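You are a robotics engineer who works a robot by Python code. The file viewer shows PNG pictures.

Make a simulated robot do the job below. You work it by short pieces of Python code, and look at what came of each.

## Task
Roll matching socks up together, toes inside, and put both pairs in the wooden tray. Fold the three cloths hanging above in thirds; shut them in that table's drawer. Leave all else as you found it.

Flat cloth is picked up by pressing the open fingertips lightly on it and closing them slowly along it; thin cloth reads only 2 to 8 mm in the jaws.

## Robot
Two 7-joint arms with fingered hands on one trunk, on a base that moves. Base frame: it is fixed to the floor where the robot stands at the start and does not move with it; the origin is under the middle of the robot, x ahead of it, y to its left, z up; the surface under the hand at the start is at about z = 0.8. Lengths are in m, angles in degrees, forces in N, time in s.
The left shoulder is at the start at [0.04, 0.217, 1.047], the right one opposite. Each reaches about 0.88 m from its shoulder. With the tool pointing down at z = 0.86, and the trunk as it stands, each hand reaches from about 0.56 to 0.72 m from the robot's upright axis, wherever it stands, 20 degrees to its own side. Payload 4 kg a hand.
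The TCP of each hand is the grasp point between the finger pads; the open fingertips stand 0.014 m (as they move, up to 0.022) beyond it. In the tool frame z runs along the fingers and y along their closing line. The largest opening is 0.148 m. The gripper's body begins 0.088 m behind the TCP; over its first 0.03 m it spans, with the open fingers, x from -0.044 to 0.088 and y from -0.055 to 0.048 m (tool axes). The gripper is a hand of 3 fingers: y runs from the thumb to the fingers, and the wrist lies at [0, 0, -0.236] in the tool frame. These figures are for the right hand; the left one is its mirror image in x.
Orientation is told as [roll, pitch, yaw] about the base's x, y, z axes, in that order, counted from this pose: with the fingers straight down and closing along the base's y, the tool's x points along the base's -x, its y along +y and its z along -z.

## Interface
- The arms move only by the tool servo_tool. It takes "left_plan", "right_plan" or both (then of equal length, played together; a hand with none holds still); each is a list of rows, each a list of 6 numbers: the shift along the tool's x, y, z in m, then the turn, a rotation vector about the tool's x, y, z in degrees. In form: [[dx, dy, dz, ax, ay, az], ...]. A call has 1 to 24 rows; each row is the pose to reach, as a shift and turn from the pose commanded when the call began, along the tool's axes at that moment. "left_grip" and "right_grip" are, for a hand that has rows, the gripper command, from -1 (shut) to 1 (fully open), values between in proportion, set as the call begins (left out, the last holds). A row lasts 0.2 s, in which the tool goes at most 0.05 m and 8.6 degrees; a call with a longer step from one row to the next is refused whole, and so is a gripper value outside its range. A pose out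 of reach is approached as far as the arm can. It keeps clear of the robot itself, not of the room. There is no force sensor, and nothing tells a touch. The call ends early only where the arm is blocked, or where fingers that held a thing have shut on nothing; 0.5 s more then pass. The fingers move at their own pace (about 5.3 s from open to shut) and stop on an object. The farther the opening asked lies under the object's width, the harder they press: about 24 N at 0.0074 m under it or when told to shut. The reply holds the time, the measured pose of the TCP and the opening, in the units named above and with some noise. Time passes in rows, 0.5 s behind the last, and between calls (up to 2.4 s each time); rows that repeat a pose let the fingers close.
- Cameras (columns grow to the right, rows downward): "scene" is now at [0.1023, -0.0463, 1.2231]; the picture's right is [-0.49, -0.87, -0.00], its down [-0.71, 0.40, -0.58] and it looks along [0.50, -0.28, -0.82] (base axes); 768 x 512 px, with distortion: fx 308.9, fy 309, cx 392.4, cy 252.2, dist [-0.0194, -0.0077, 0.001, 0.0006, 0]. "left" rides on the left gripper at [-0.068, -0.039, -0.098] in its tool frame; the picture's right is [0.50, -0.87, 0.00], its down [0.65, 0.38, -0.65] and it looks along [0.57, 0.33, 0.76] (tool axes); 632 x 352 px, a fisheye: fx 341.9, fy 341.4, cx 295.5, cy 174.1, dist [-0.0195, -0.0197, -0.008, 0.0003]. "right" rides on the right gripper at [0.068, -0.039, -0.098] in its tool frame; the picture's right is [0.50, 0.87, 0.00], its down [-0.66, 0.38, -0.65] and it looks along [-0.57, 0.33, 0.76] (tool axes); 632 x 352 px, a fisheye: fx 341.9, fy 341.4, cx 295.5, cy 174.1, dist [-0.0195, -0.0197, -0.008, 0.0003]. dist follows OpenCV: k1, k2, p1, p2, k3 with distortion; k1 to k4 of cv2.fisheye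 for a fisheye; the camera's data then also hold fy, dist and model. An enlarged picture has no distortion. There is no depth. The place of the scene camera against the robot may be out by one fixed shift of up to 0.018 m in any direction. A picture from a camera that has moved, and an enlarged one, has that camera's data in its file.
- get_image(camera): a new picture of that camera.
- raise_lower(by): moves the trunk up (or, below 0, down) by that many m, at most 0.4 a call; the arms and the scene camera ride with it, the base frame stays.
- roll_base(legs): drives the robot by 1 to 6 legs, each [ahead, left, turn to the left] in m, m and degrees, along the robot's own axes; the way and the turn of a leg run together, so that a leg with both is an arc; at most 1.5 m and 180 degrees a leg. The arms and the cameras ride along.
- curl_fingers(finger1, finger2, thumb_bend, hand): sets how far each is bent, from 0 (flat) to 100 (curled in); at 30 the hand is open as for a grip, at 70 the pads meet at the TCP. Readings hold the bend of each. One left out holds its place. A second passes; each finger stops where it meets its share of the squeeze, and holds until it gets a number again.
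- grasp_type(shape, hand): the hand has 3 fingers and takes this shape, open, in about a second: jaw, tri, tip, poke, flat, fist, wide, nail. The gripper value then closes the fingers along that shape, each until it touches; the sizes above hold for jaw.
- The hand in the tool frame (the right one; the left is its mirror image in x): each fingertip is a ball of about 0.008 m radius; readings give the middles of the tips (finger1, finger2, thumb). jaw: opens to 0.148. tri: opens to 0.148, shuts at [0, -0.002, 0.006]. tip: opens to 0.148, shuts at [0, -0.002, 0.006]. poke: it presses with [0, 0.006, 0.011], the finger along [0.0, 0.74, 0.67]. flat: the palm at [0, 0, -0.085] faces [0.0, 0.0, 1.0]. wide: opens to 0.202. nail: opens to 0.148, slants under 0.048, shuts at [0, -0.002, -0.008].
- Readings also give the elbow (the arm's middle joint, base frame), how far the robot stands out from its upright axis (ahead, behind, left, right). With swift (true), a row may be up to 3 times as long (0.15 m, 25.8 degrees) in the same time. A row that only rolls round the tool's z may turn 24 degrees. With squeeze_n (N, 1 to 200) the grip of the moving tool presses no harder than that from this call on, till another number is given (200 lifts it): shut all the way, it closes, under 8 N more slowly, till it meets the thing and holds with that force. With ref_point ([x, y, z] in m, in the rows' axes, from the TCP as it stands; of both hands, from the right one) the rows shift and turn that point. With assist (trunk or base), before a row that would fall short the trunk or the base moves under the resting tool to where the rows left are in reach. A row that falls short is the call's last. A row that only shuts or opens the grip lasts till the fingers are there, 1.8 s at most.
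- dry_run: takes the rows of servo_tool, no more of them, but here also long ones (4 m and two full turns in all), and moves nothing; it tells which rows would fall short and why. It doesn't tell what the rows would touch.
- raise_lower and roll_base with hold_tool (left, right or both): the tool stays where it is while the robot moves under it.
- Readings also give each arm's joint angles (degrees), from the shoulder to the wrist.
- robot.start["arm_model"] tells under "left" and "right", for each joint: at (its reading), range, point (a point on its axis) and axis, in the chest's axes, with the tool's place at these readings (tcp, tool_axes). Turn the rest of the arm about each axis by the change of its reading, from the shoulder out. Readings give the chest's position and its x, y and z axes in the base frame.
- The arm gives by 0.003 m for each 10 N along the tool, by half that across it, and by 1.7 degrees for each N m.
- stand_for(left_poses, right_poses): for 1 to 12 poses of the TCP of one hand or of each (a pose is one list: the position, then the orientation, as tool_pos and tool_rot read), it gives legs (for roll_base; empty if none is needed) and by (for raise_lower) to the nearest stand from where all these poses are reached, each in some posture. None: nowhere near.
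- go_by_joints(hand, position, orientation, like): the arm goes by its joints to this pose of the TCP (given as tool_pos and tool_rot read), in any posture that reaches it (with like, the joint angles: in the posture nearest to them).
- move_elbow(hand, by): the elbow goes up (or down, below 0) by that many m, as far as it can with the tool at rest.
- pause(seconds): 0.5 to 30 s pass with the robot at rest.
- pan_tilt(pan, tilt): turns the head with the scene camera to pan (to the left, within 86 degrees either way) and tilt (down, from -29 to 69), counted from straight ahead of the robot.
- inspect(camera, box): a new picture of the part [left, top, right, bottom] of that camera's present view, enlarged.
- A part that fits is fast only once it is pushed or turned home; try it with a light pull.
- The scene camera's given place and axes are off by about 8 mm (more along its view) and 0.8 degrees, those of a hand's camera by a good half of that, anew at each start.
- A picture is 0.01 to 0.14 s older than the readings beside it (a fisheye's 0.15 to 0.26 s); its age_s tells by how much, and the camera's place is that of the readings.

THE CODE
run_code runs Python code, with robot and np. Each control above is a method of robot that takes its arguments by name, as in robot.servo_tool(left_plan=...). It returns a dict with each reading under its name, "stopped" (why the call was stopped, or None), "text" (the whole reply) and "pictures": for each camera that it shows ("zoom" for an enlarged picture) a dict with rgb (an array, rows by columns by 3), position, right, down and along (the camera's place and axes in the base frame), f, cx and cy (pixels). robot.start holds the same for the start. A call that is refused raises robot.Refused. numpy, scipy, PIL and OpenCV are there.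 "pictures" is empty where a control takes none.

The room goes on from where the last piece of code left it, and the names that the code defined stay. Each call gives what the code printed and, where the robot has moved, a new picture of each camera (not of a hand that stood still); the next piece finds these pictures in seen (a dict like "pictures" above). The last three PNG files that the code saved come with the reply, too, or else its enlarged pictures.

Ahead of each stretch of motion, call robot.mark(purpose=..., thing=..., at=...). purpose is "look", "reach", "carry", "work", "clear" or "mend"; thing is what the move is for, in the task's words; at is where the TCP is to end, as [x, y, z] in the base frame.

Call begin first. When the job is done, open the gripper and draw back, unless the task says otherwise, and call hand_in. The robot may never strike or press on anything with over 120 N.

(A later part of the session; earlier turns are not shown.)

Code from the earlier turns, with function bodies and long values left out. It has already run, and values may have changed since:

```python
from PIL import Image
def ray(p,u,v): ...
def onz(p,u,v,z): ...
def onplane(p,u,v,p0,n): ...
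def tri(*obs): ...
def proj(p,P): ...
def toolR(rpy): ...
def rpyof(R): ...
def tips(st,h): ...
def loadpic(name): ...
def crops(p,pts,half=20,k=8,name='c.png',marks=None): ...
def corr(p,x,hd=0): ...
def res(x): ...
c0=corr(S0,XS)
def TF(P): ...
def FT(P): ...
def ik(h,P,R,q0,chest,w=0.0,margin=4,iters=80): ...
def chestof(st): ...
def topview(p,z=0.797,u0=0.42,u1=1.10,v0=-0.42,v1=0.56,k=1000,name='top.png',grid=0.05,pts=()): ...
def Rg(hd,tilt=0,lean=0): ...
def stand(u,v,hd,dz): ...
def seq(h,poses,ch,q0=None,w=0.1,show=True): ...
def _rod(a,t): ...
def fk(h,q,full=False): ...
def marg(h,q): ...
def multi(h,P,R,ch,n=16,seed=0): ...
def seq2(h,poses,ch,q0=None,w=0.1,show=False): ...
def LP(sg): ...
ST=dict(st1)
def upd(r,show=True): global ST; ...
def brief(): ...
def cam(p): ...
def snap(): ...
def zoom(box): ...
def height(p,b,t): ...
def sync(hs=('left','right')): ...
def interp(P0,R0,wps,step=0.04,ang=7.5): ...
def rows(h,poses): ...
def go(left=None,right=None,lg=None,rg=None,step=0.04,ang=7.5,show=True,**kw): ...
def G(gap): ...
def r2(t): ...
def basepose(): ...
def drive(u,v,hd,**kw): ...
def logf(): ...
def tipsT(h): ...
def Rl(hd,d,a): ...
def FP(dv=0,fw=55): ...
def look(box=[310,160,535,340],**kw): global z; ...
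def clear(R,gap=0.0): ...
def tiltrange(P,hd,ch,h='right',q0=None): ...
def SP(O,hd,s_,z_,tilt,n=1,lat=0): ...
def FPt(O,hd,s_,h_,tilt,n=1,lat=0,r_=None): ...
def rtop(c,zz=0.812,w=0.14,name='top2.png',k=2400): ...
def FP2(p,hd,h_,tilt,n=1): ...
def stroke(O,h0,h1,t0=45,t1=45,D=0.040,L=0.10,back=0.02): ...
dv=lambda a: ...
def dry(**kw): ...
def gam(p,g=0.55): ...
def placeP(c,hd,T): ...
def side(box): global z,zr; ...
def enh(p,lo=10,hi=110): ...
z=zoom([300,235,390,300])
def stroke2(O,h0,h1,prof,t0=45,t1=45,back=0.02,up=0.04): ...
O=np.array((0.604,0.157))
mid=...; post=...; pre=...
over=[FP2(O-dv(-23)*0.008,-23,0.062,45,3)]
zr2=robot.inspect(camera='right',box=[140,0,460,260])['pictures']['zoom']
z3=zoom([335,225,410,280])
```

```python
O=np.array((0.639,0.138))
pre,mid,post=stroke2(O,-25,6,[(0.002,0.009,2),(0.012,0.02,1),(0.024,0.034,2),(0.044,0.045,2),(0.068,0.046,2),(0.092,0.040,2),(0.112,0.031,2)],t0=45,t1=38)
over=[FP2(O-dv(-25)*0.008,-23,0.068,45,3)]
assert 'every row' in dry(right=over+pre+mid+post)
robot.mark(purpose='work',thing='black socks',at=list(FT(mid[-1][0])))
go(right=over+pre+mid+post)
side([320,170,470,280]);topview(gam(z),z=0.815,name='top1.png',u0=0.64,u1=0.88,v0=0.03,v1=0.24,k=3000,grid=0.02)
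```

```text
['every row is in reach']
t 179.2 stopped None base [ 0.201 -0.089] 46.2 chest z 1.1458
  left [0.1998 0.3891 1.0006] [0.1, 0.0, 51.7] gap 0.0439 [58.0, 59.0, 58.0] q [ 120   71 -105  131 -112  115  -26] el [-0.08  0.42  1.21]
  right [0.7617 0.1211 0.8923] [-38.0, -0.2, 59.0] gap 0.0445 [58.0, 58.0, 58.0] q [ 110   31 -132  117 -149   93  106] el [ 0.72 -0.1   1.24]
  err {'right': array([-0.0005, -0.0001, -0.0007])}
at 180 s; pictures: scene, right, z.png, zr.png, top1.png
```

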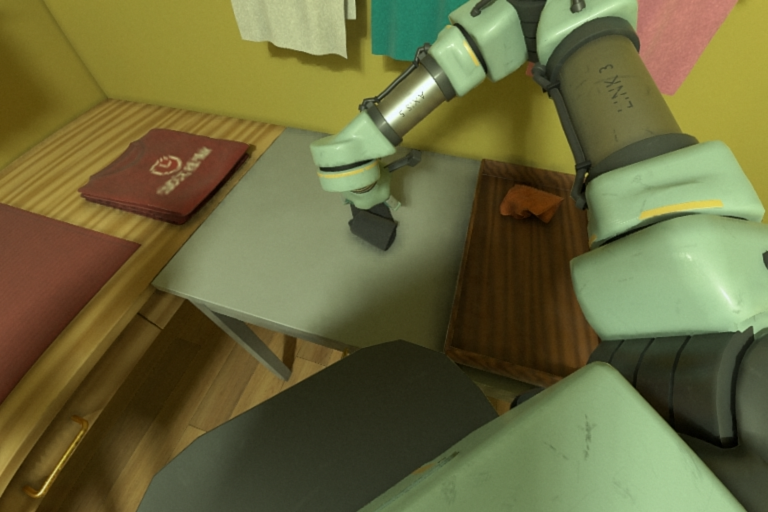

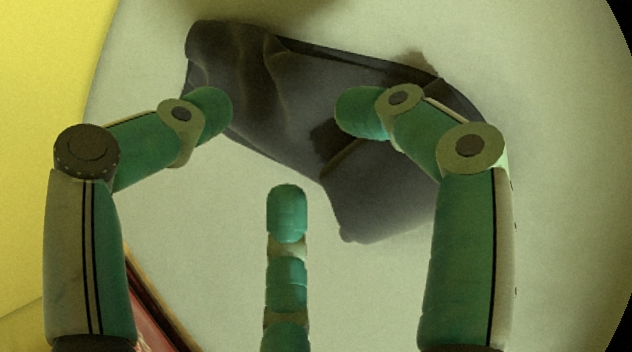

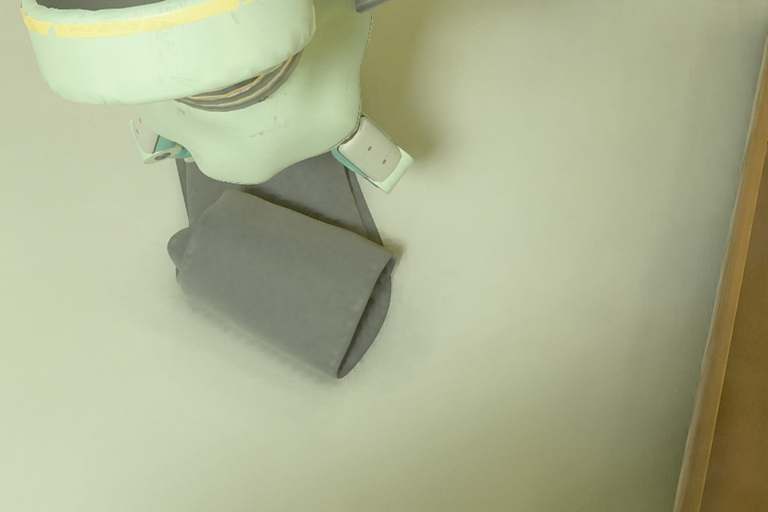

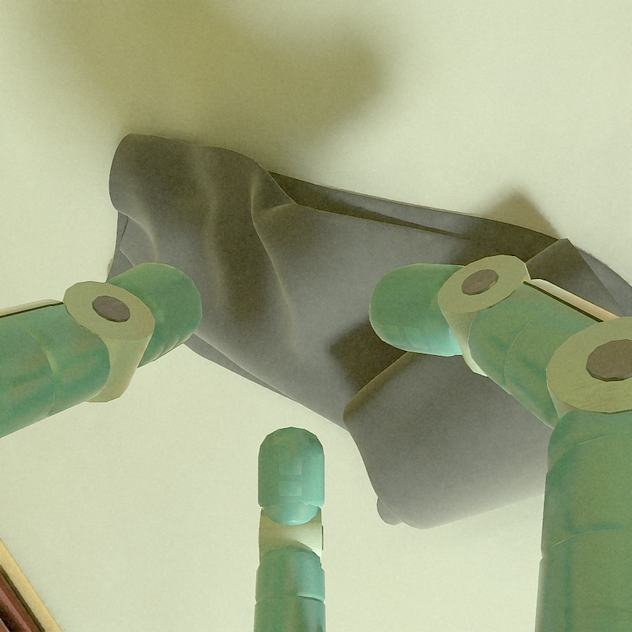

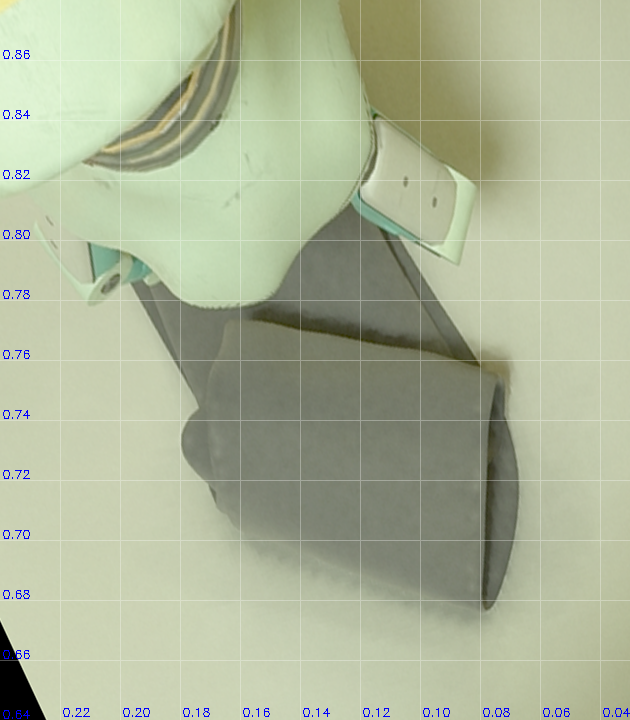

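```python
O=np.array((0.690,0.120))
pre,mid,post=stroke2(O,-14,30,[(0.002,0.009,2),(0.012,0.02,1),(0.026,0.035,2),(0.048,0.047,2),(0.074,0.049,2),(0.10,0.043,2),(0.122,0.034,2)],t0=45,t1=32)
over=[FP2(O-dv(-14)*0.008,-12,0.074,43,3)]
assert 'every row' in dry(right=over+pre+mid+post)
robot.mark(purpose='work',thing='black socks',at=list(FT(mid[-1][0])))
go(right=over+pre+mid+post)
side([310,150,460,260]);topview(gam(z),z=0.815,name='top1.png',u0=0.70,u1=0.94,v0=0.03,v1=0.26,k=3000,grid=0.02)
```

```text
['every row is in reach']
t 184.9 stopped None base [ 0.201 -0.089] 46.2 chest z 1.1467
  left [0.2    0.3888 1.0006] [0.2, 0.0, 51.7] gap 0.0439 [58.0, 59.0, 58.0] q [ 120   71 -105  131 -112  115  -26] el [-0.08  0.42  1.21]
  right [0.8214 0.1437 0.8946] [-31.9, 0.0, 82.9] gap 0.0443 [58.0, 58.0, 58.0] q [ 108   43 -127  107 -139   70   72] el [ 0.74 -0.17  1.22]
  err {'right': array([ 0.    , -0.0007, -0.0004])}
at 185 s; pictures: scene, right, z.png, zr.png, top1.png
```

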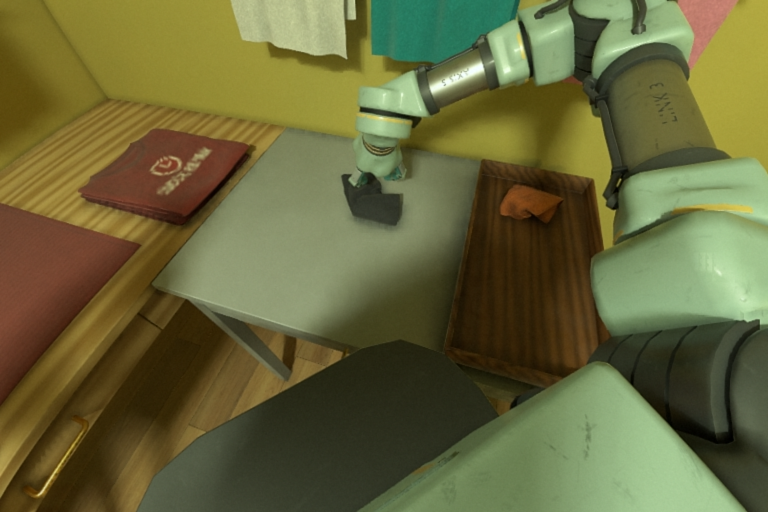

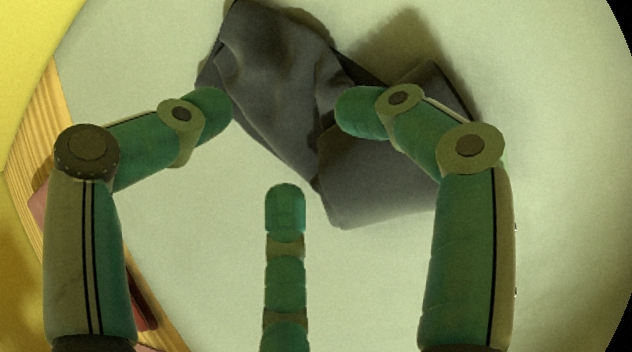

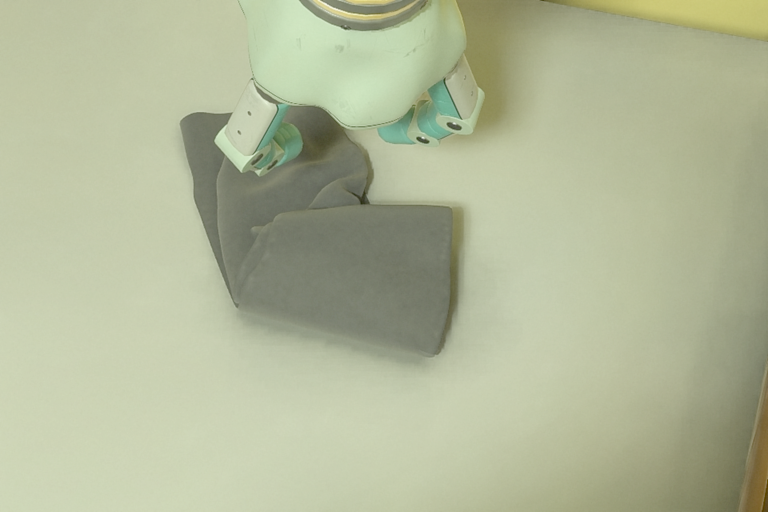

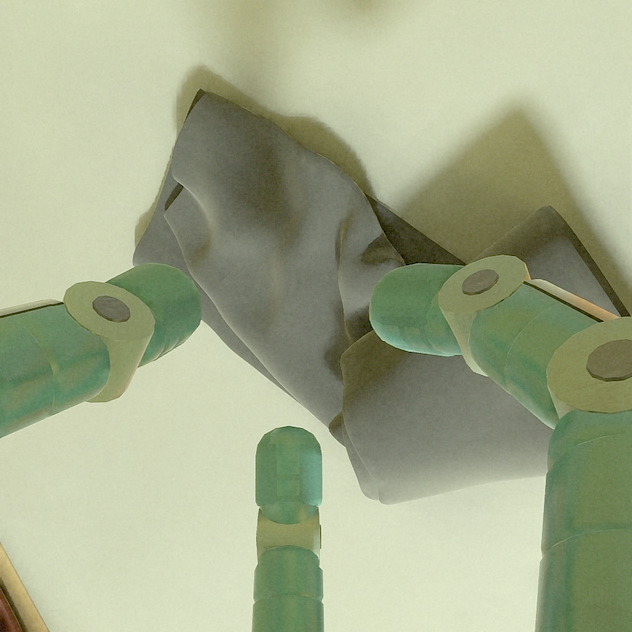

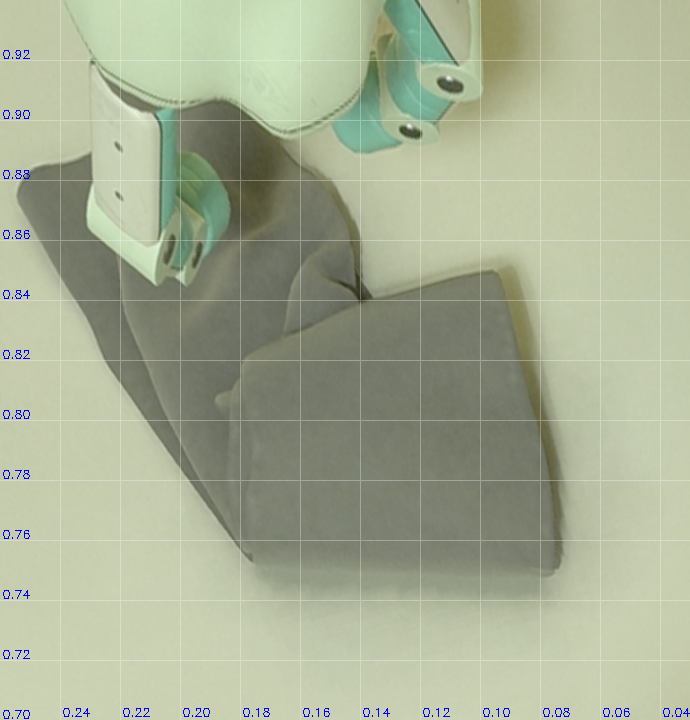

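```python
O=np.array((0.752,0.126))
pre,mid,post=stroke2(O,10,52,[(0.004,0.009,2),(0.014,0.02,1),(0.028,0.036,2),(0.05,0.049,2),(0.077,0.051,2),(0.104,0.045,2),(0.126,0.036,2)],t0=45,t1=28,back=0.024)
over=[FP2(O-dv(10)*0.01,12,0.078,42,3)]
assert 'every row' in dry(right=over+pre+mid+post)
robot.mark(purpose='work',thing='black socks',at=list(FT(mid[-1][0])))
go(right=over+pre+mid+post)
side([290,135,440,245]);topview(gam(z),z=0.815,name='top1.png',u0=0.74,u1=0.98,v0=0.06,v1=0.30,k=3000,grid=0.02)
```

```text
['every row is in reach']
t 191.2 stopped None base [ 0.201 -0.089] 46.2 chest z 1.1471
  left [0.2    0.3888 1.0007] [0.1, 0.0, 51.7] gap 0.0439 [58.0, 59.0, 58.0] q [ 119   71 -105  131 -112  115  -26] el [-0.08  0.42  1.21]
  right [0.8679 0.2016 0.8953] [-28.0, 0.2, 105.1] gap 0.0445 [58.0, 58.0, 58.0] q [ 103   40 -122   83 -111   54   29] el [ 0.74 -0.15  1.2 ]
  err {'right': array([ 0.0001, -0.0008, -0.001 ])}
at 192 s; pictures: scene, right, z.png, zr.png, top1.png
```

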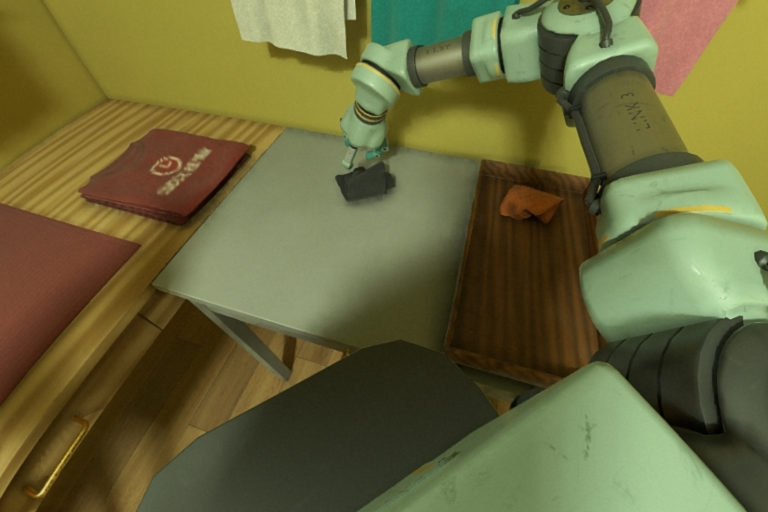

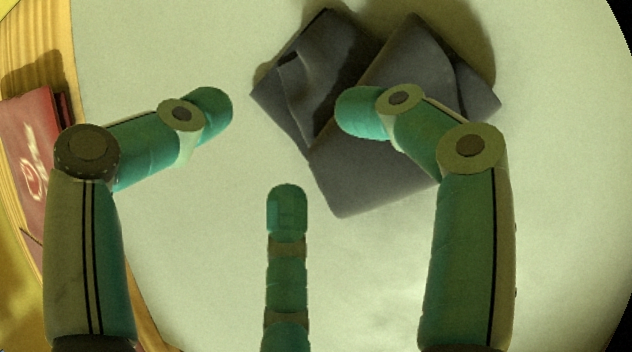

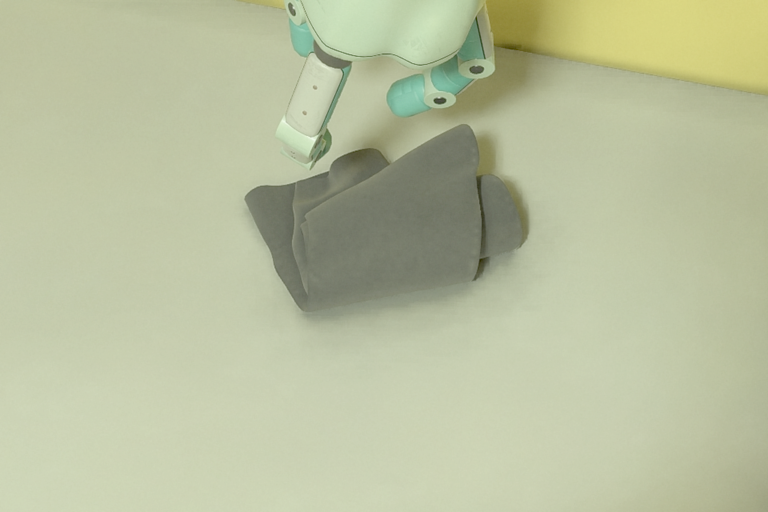

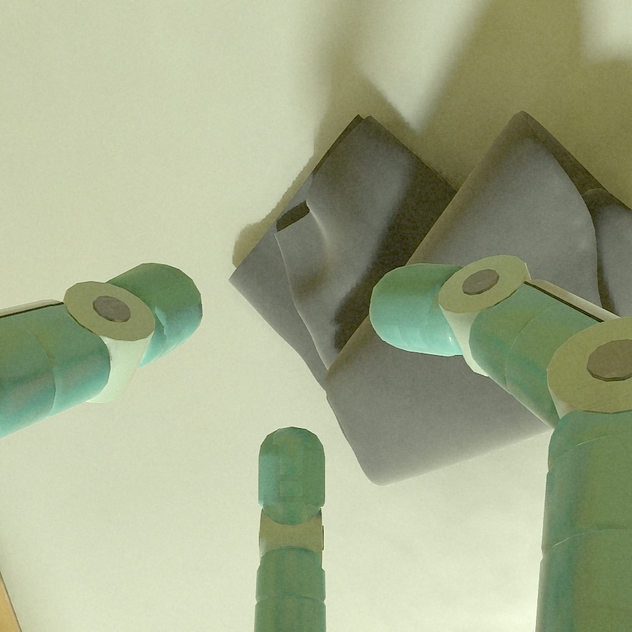

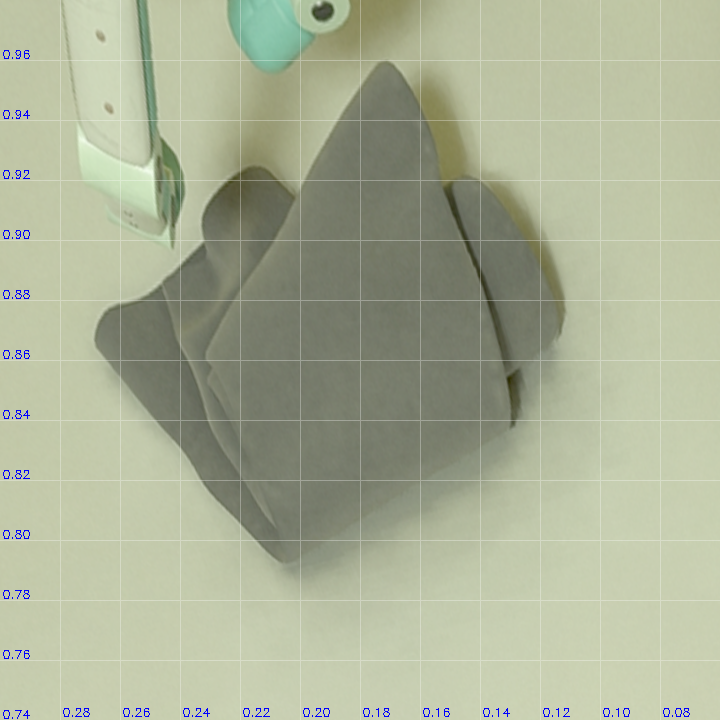

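```python
O=np.array((0.816,0.169))
pre,mid,post=stroke2(O,31,38,[(0.002,0.009,2),(0.012,0.02,1),(0.026,0.036,2),(0.048,0.050,2),(0.074,0.053,2),(0.10,0.048,2),(0.118,0.040,2)],t0=45,t1=36,back=0.022)
over=[FP2(O-dv(31)*0.01,33,0.082,40,3)]
assert 'every row' in dry(right=over+pre+mid+post)
robot.mark(purpose='work',thing='black socks',at=list(FT(mid[-1][0])))
go(right=over+pre+mid+post)
side([290,120,440,230]);topview(gam(z),z=0.815,name='top1.png',u0=0.80,u1=1.04,v0=0.10,v1=0.34,k=3000,grid=0.02)
```

```text
['right hand would fall short: row 2, 3 (row 2: joint 3, 5 at its end (1 is at the shoulder); short by 0.007 m and 1.0 degrees; another posture of the arm reaches the last pose; with assist the robot looks for a place from which the rows are in reach)']
Traceback (most recent call last):
  File "code82", line 5, in <module>
    assert 'every row' in dry(right=over+pre+mid+post)
           ^^^^^^^^^^^^^^^^^^^^^^^^^^^^^^^^^^^^^^^^^^^
AssertionError
at 192 s; pictures: scene
```

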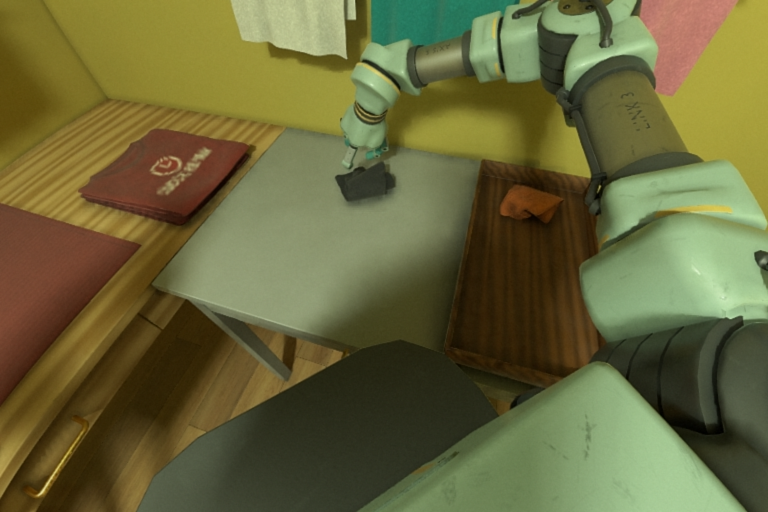

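```python
pre,mid,post=stroke2(O,29,38,[(0.002,0.009,2),(0.012,0.02,1),(0.026,0.036,2),(0.048,0.050,2),(0.074,0.053,2),(0.10,0.048,2),(0.118,0.040,2)],t0=40,t1=34,back=0.022)
over=[FP2(O-dv(31)*0.01,32,0.082,37,3)]
assert 'every row' in dry(right=over+pre+mid+post)
robot.mark(purpose='work',thing='black socks',at=list(FT(mid[-1][0])))
upd(robot.curl_fingers(thumb_bend=36,hand='right'),False);print(ST['right_fingertips'])
go(right=over+pre+mid+post)
side([290,120,440,230]);topview(gam(z),z=0.815,name='top1.png',u0=0.80,u1=1.04,v0=0.10,v1=0.34,k=3000,grid=0.02)
```

```text
['every row is in reach']
[[0.0261, 0.0155, 0.0058], [-0.0262, 0.0151, 0.0062], [0.0006, -0.0726, 0.0054]]
t 198.8 stopped None base [ 0.201 -0.089] 46.2 chest z 1.1454
  left [0.1999 0.3889 1.0006] [0.1, 0.0, 51.7] gap 0.0439 [58.0, 59.0, 58.0] q [ 120   71 -105  131 -112  115  -26] el [-0.08  0.42  1.21]
  right [0.9265 0.2438 0.9008] [-34.2, -0.1, 90.9] gap 0.0773 [58.0, 58.0, 38.0] q [ 100   31 -122   67 -113   52   41] el [ 0.73 -0.09  1.19]
  err {'right': array([ 0.0004,  0.0005, -0.0006])}
at 199 s; pictures: scene, right, z.png, zr.png, top1.png
```

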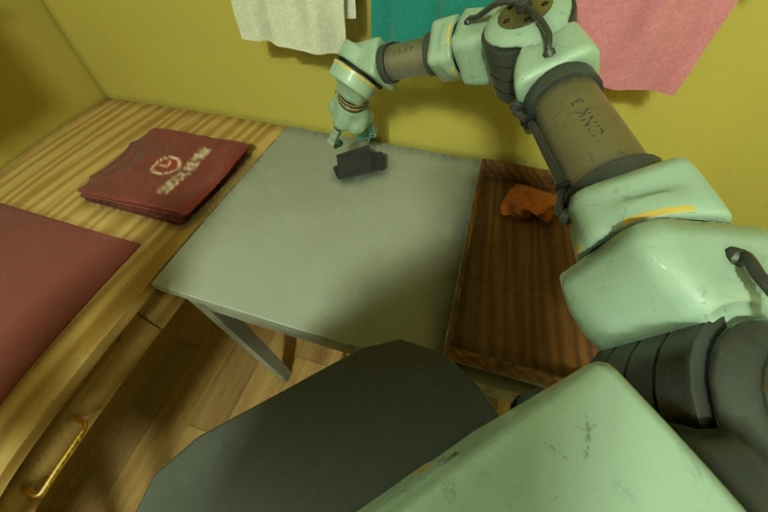

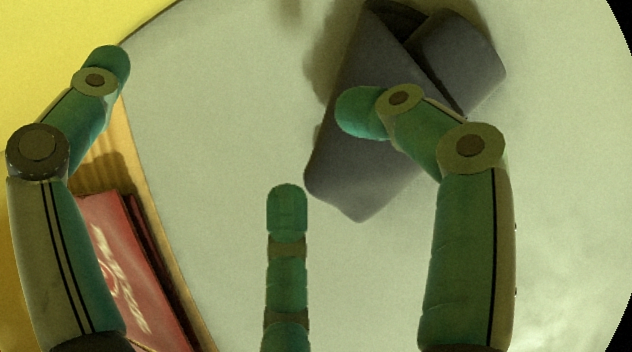

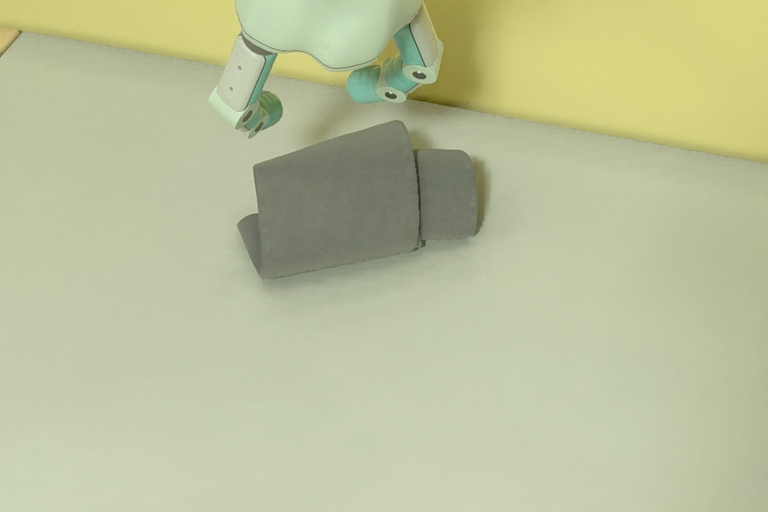

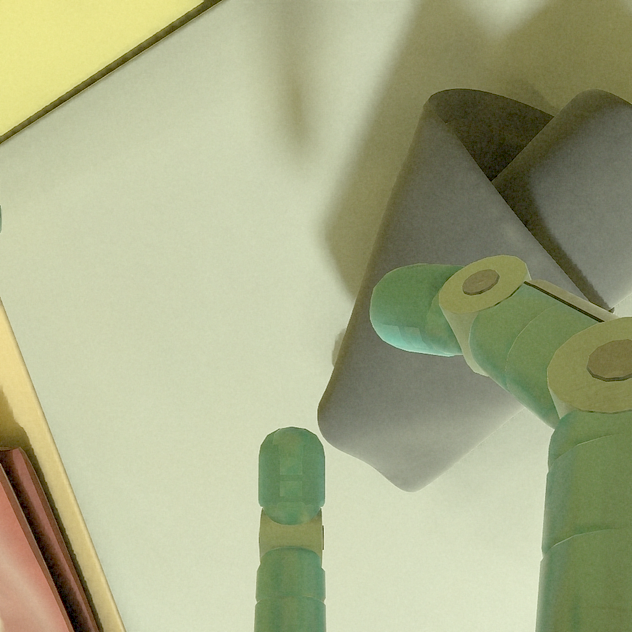

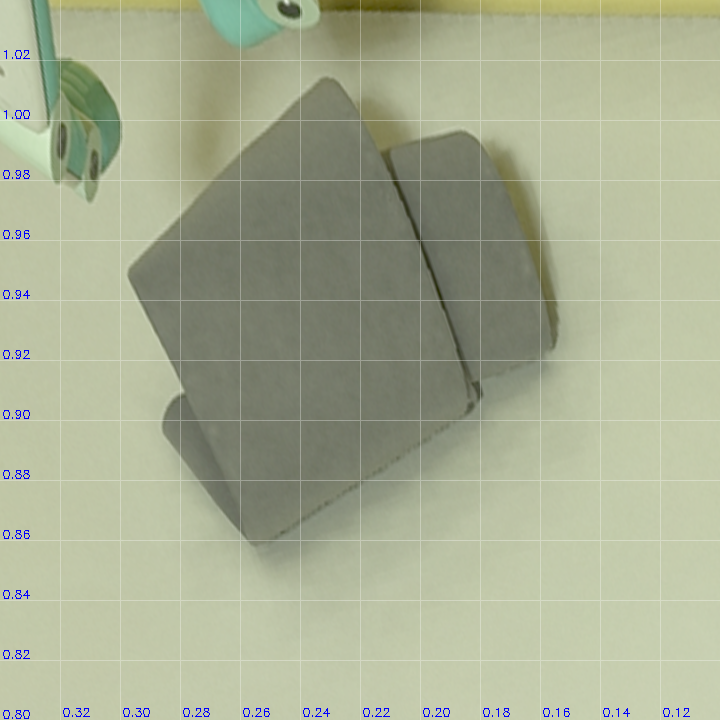

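```python
O=np.array((0.888,0.211));H=33
P=[FP2(O-dv(H)*0.002,H,0.08,22,2),FP2(O-dv(H)*0.014,H,0.05,16,2),FP2(O-dv(H)*0.014,H,0.0095,14,3),FP2(O+dv(H)*0.002,H,0.0095,13,2)]
assert 'every row' in dry(right=P)
robot.mark(purpose='reach',thing='black sock roll',at=list(FT(P[-1][0])))
upd(robot.curl_fingers(thumb_bend=22,hand='right'),False);print(ST['right_fingertips'])
go(right=P);print(tipsT('right'))
side([290,120,440,230])
```

```text
['every row is in reach']
[[0.0261, 0.0155, 0.0058], [-0.0262, 0.0151, 0.0062], [-0.0008, -0.0949, 0.0001]]
t 203.8 stopped None base [ 0.201 -0.089] 46.2 chest z 1.1454
  left [0.1999 0.3891 1.0005] [0.1, 0.0, 51.7] gap 0.0439 [58.0, 59.0, 58.0] q [ 120   71 -105  131 -112  115  -26] el [-0.08  0.42  1.21]
  right [0.9008 0.2195 0.8184] [-13.1, -0.1, 86.2] gap 0.0999 [58.0, 58.0, 29.0] q [  90   22 -120   43  -94   69   14] el [ 0.71 -0.04  1.13]
  err {'right': array([-0.    ,  0.0002, -0.0003])}
[[0.9035 0.1901 0.8092]
 [0.8753 0.2342 0.809 ]
 [0.9791 0.2699 0.8402]]
at 204 s; pictures: scene, right, z.png, zr.png
```

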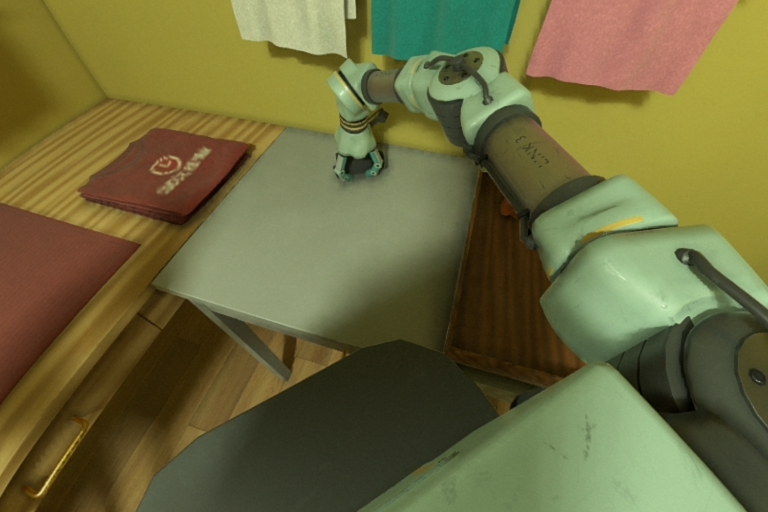

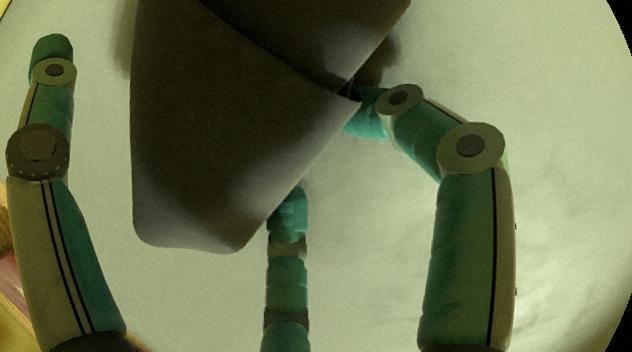

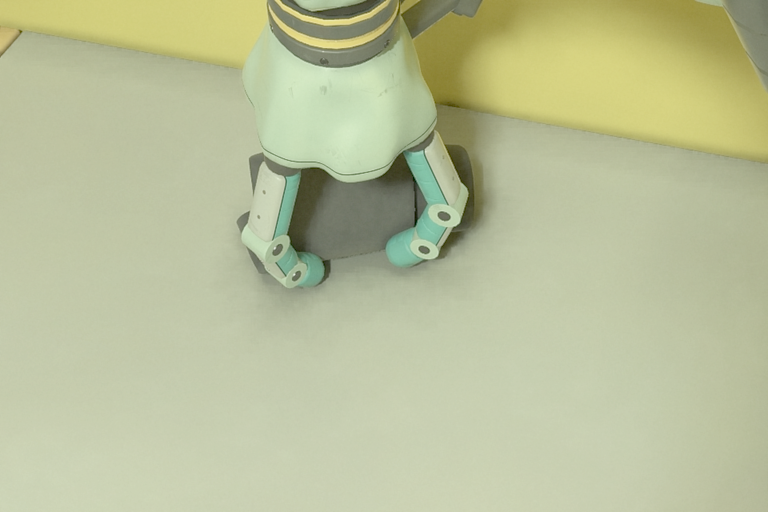

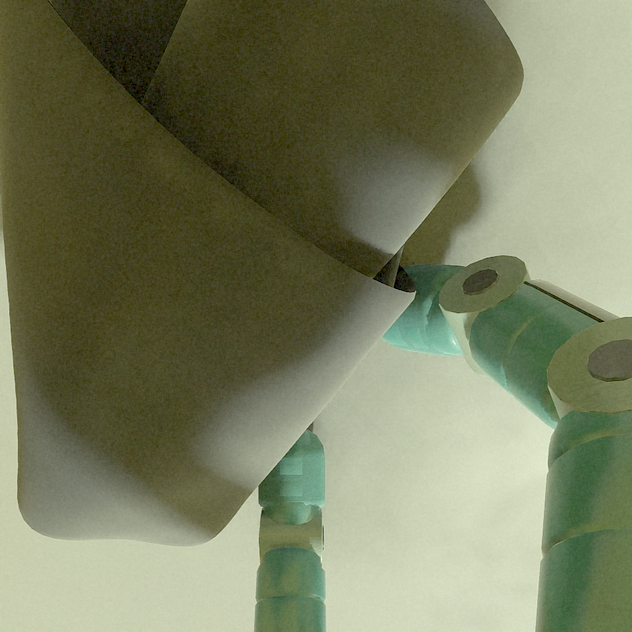

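```python
upd(robot.curl_fingers(finger1=60,finger2=60,thumb_bend=59,hand='right'));print(tipsT('right'))
zr2=robot.inspect(camera='right',box=[100,0,460,300])['pictures']['zoom'];Image.fromarray(gam(zr2)['rgb']).save('zr2.png')
robot.mark(purpose='carry',thing='black sock roll',at=list(FT([0.72,-0.19,0.83])))
go(right=[([0.897,0.217,0.845],Rg(213,14),2),([0.865,0.19,0.895],Rg(205,15),2)])
side([290,120,440,230])
```

```text
t 205.9 stopped None base [ 0.201 -0.089] 46.2 chest z 1.1454
  left [0.1999 0.3891 1.0005] [0.1, 0.0, 51.7] gap 0.0439 [58.0, 59.0, 58.0] q [ 120   71 -105  131 -112  115  -26] el [-0.08  0.42  1.21]
  right [0.901  0.2193 0.8186] [-13.2, -0.1, 86.2] gap 0.0336 [60.0, 60.0, 59.0] q [  90   23 -120   43  -94   69   14] el [ 0.71 -0.04  1.13]
[[0.9032 0.1935 0.8092]
 [0.8782 0.2323 0.8099]
 [0.9256 0.2357 0.8203]]
t 207.4 stopped None base [ 0.201 -0.089] 46.2 chest z 1.1454
  left [0.2002 0.3894 1.0004] [0.2, 0.1, 51.7] gap 0.0439 [58.0, 59.0, 58.0] q [ 120   71 -105  131 -112  115  -26] el [-0.08  0.42  1.21]
  right [0.8644 0.1891 0.8948] [-15.0, 0.2, 78.1] gap 0.0334 [60.0, 60.0, 59.0] q [ 104   31 -124   71 -103   72   39] el [ 0.73 -0.09  1.21]
  err {'right': array([-0.0006, -0.0009, -0.0002])}
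at 208 s; pictures: scene, right, zr2.png, z.png, zr.png
```

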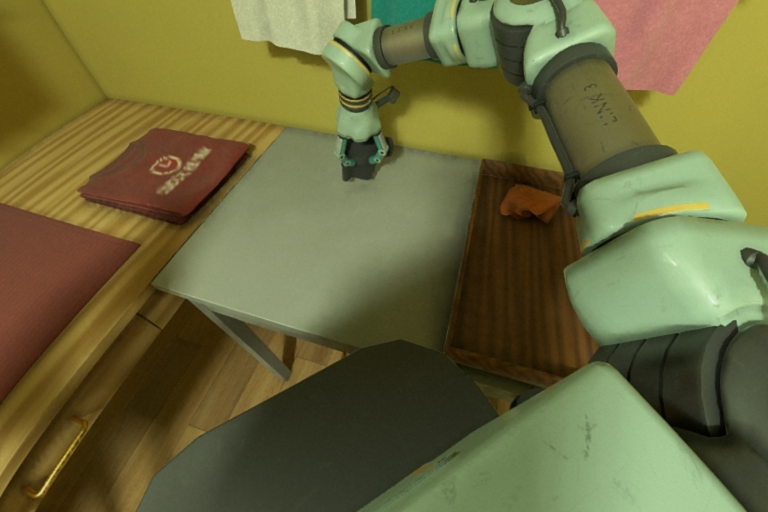

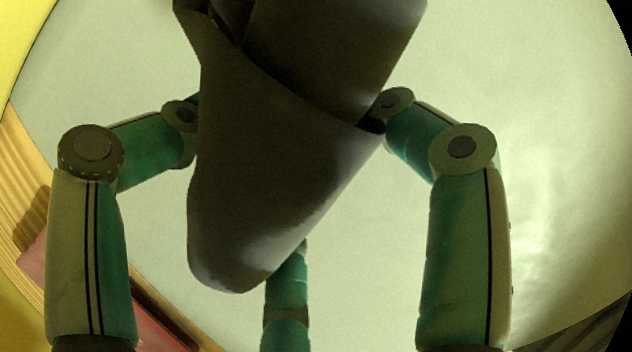

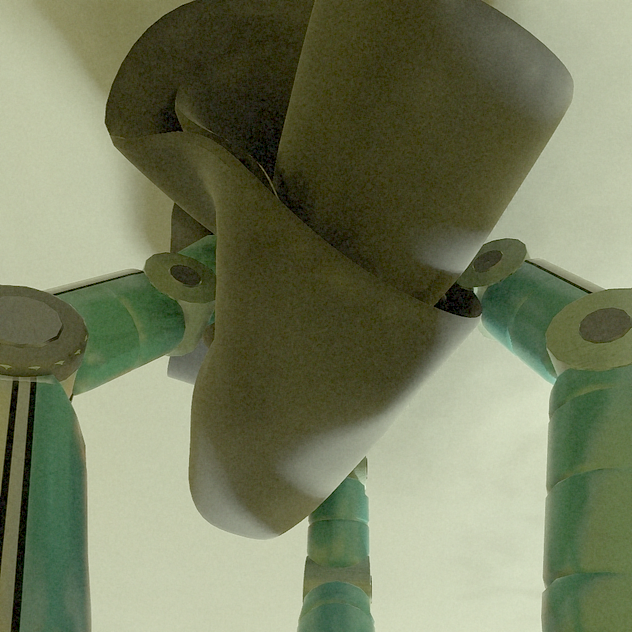

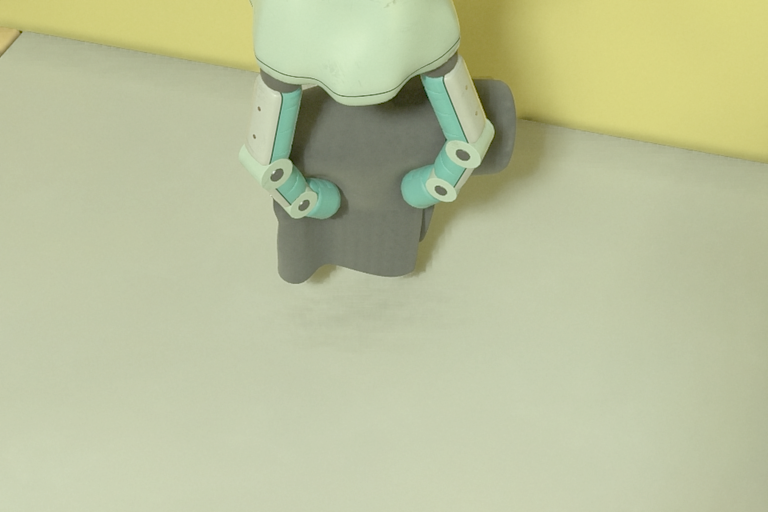

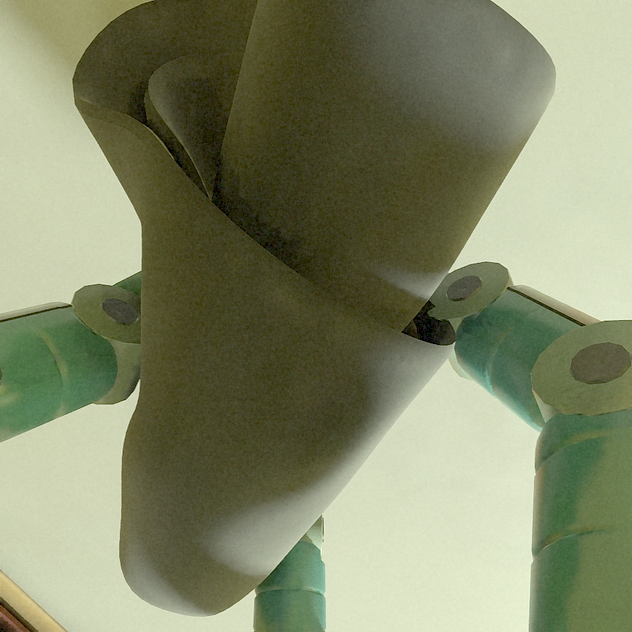

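```python
def placeK(c,hd,T):
    c=np.array(c);d=dv(hd);R=Rg(hd+180,T)
    return [([0.82,0.05,0.925],Rg(190,T),3),([0.78,-0.10,0.93],Rg(hd+185,T),3),(list(c+d*0.038)+[0.915],R,3),(list(c+d*0.04)+[0.878],R,2),(list(c+d*0.026)+[0.855],R,2),(list(c+d*0.01)+[0.838],R,2),(list(c)+[0.8275],R,2)]
for c_,hd,T in[((0.72,-0.19),-5,13),((0.73,-0.185),-12,12),((0.74,-0.18),-20,10)]:
    P=placeK(c_,hd,T)
    if 'every row' in dry(right=P): break
else: raise RuntimeError('none')
print(c_,hd,T)
go(right=P)
side([440,170,620,330])
```

```text
['every row is in reach']
(0.72, -0.19) -5 13
t 213.3 stopped None base [ 0.201 -0.089] 46.2 chest z 1.1467
  left [0.2007 0.3882 1.0009] [0.2, 0.0, 51.7] gap 0.0439 [58.0, 59.0, 58.0] q [ 119   71 -105  131 -112  115  -26] el [-0.08  0.42  1.21]
  right [ 0.7203 -0.1908  0.8269] [-13.2, 0.1, 48.2] gap 0.0334 [60.0, 60.0, 59.0] q [ 105   94 -126  138 -149   94   73] el [ 0.65 -0.46  1.13]
  err {'right': array([ 0.0003, -0.0008, -0.0006])}
at 213 s; pictures: scene, right, z.png, zr.png
```

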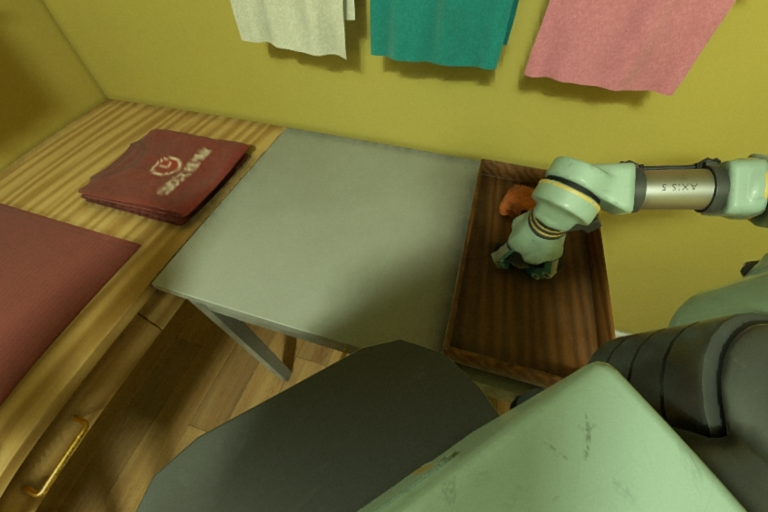

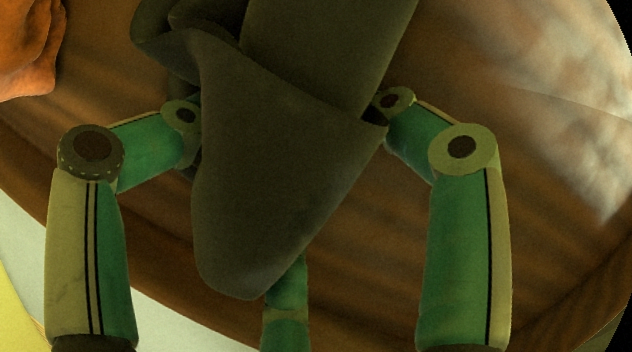

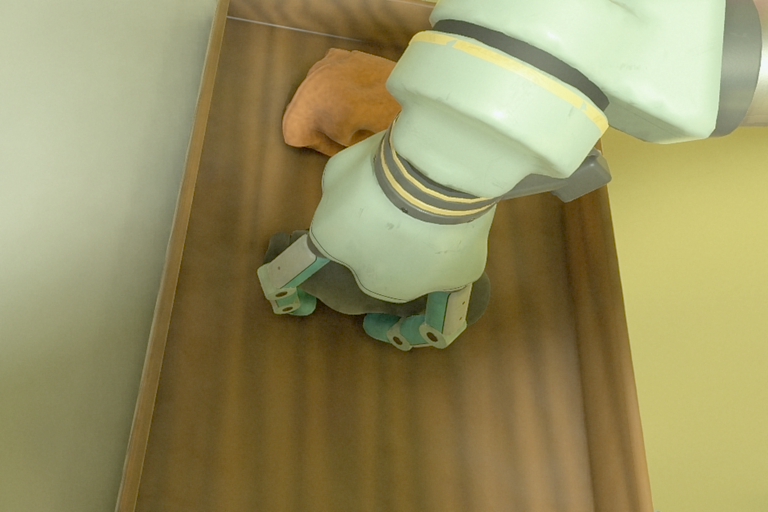

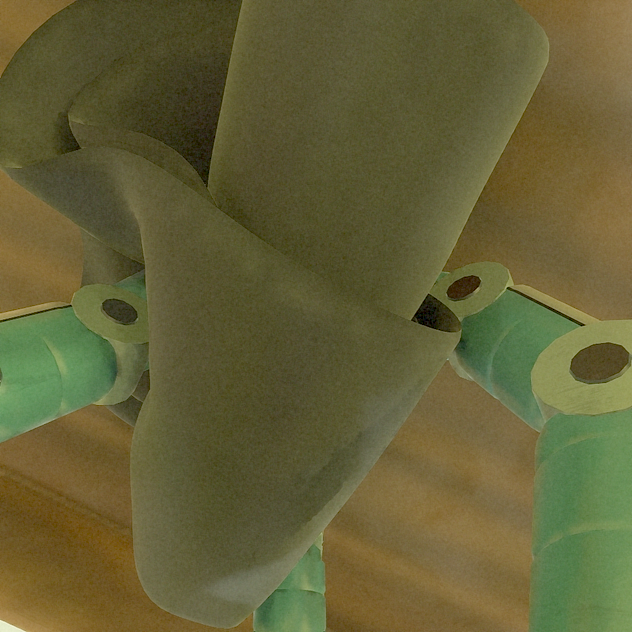

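```python
robot.mark(purpose='clear',thing='black sock roll',at=list(FT([0.68,-0.02,0.95])))
upd(robot.curl_fingers(finger1=58,finger2=58,thumb_bend=22,hand='right'),False)
zr2=robot.inspect(camera='right',box=[100,0,460,300])['pictures']['zoom'];Image.fromarray(gam(zr2)['rgb']).save('zr2.png')
P=[([0.702,-0.188,0.831],None,2),([0.697,-0.188,0.86],None,2),([0.70,-0.18,0.915],Rg(172,8),2),([0.68,-0.02,0.95],Rg(160,0),4)]
assert 'every row' in dry(right=P)
go(right=P)
z=zoom([450,160,620,310]);Image.fromarray(gam(z)['rgb']).save('z.png')
```

```text
['every row is in reach']
t 217.9 stopped None base [ 0.201 -0.089] 46.2 chest z 1.1467
  left [0.2002 0.3882 1.0009] [0.2, 0.0, 51.7] gap 0.0439 [58.0, 59.0, 58.0] q [ 119   71 -105  131 -112  115  -26] el [-0.08  0.42  1.21]
  right [ 0.6796 -0.0204  0.9498] [0.0, 0.0, 33.1] gap 0.1003 [57.0, 57.0, 31.0] q [ 106   64 -102  127 -117  107   94] el [ 0.74 -0.3   1.19]
  err {'right': array([-0.0004, -0.0004, -0.0002])}
at 218 s; pictures: scene, right, zr2.png, z.png
```

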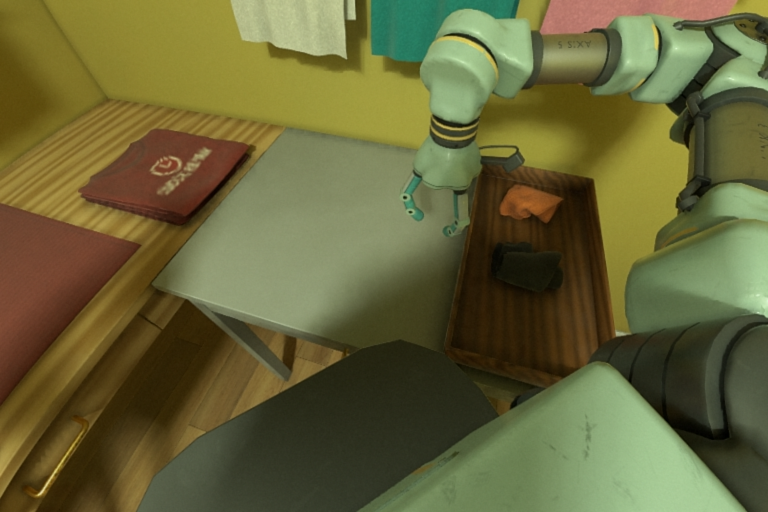

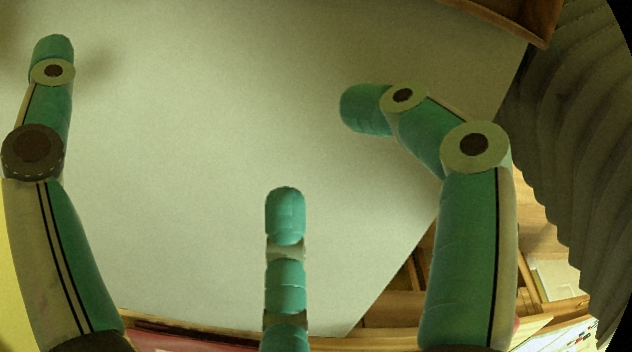

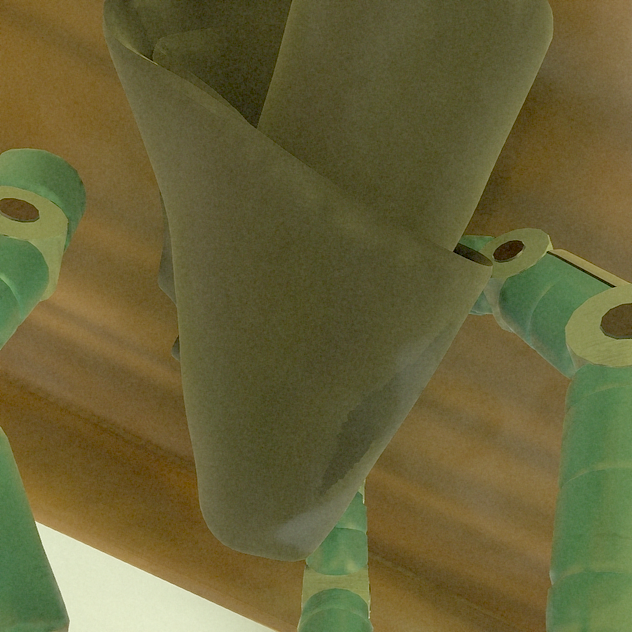

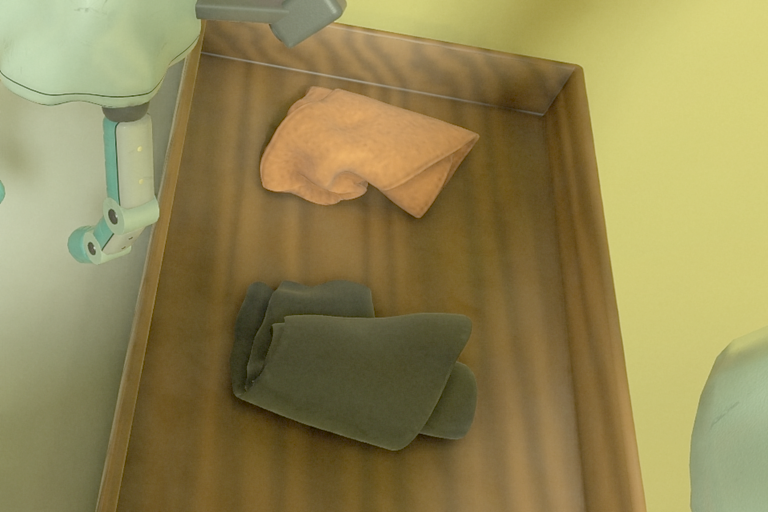

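```python
print(ST['stands out'],ST['trunk travel left (down, up)'])
z=zoom([470,215,590,305]);Image.fromarray(enh(z,5,110)['rgb']).save('z.png')
z=zoom([450,160,620,310])
topview(gam(z),z=0.82,name='top1.png',u0=0.62,u1=1.0,v0=-0.35,v1=-0.07,k=2200,grid=0.02)
n=FT([1,0,0])
for uu in(0.495,0.505):
    print(uu,[np.round(TF(onplane(c0,u,v,n*uu,n)),3) for u,v in[(246,222),(259,245),(588,261),(571,280),(379,245),(438,252)]])
```

```text
[0.45, 0.28, 0.62, 0.6] [-0.318, 0.188]
0.495 [array([0.495, 0.376, 0.754]), array([0.495, 0.377, 0.676]), array([ 0.495, -0.299,  0.743]), array([ 0.495, -0.299,  0.673]), array([0.495, 0.102, 0.723]), array([ 0.495, -0.018,  0.721])]
0.505 [array([0.505, 0.385, 0.742]), array([0.505, 0.386, 0.662]), array([ 0.505, -0.308,  0.73 ]), array([ 0.505, -0.308,  0.658]), array([0.505, 0.104, 0.71 ]), array([ 0.505, -0.019,  0.707])]
at 218 s; pictures: z.png, top1.png
```

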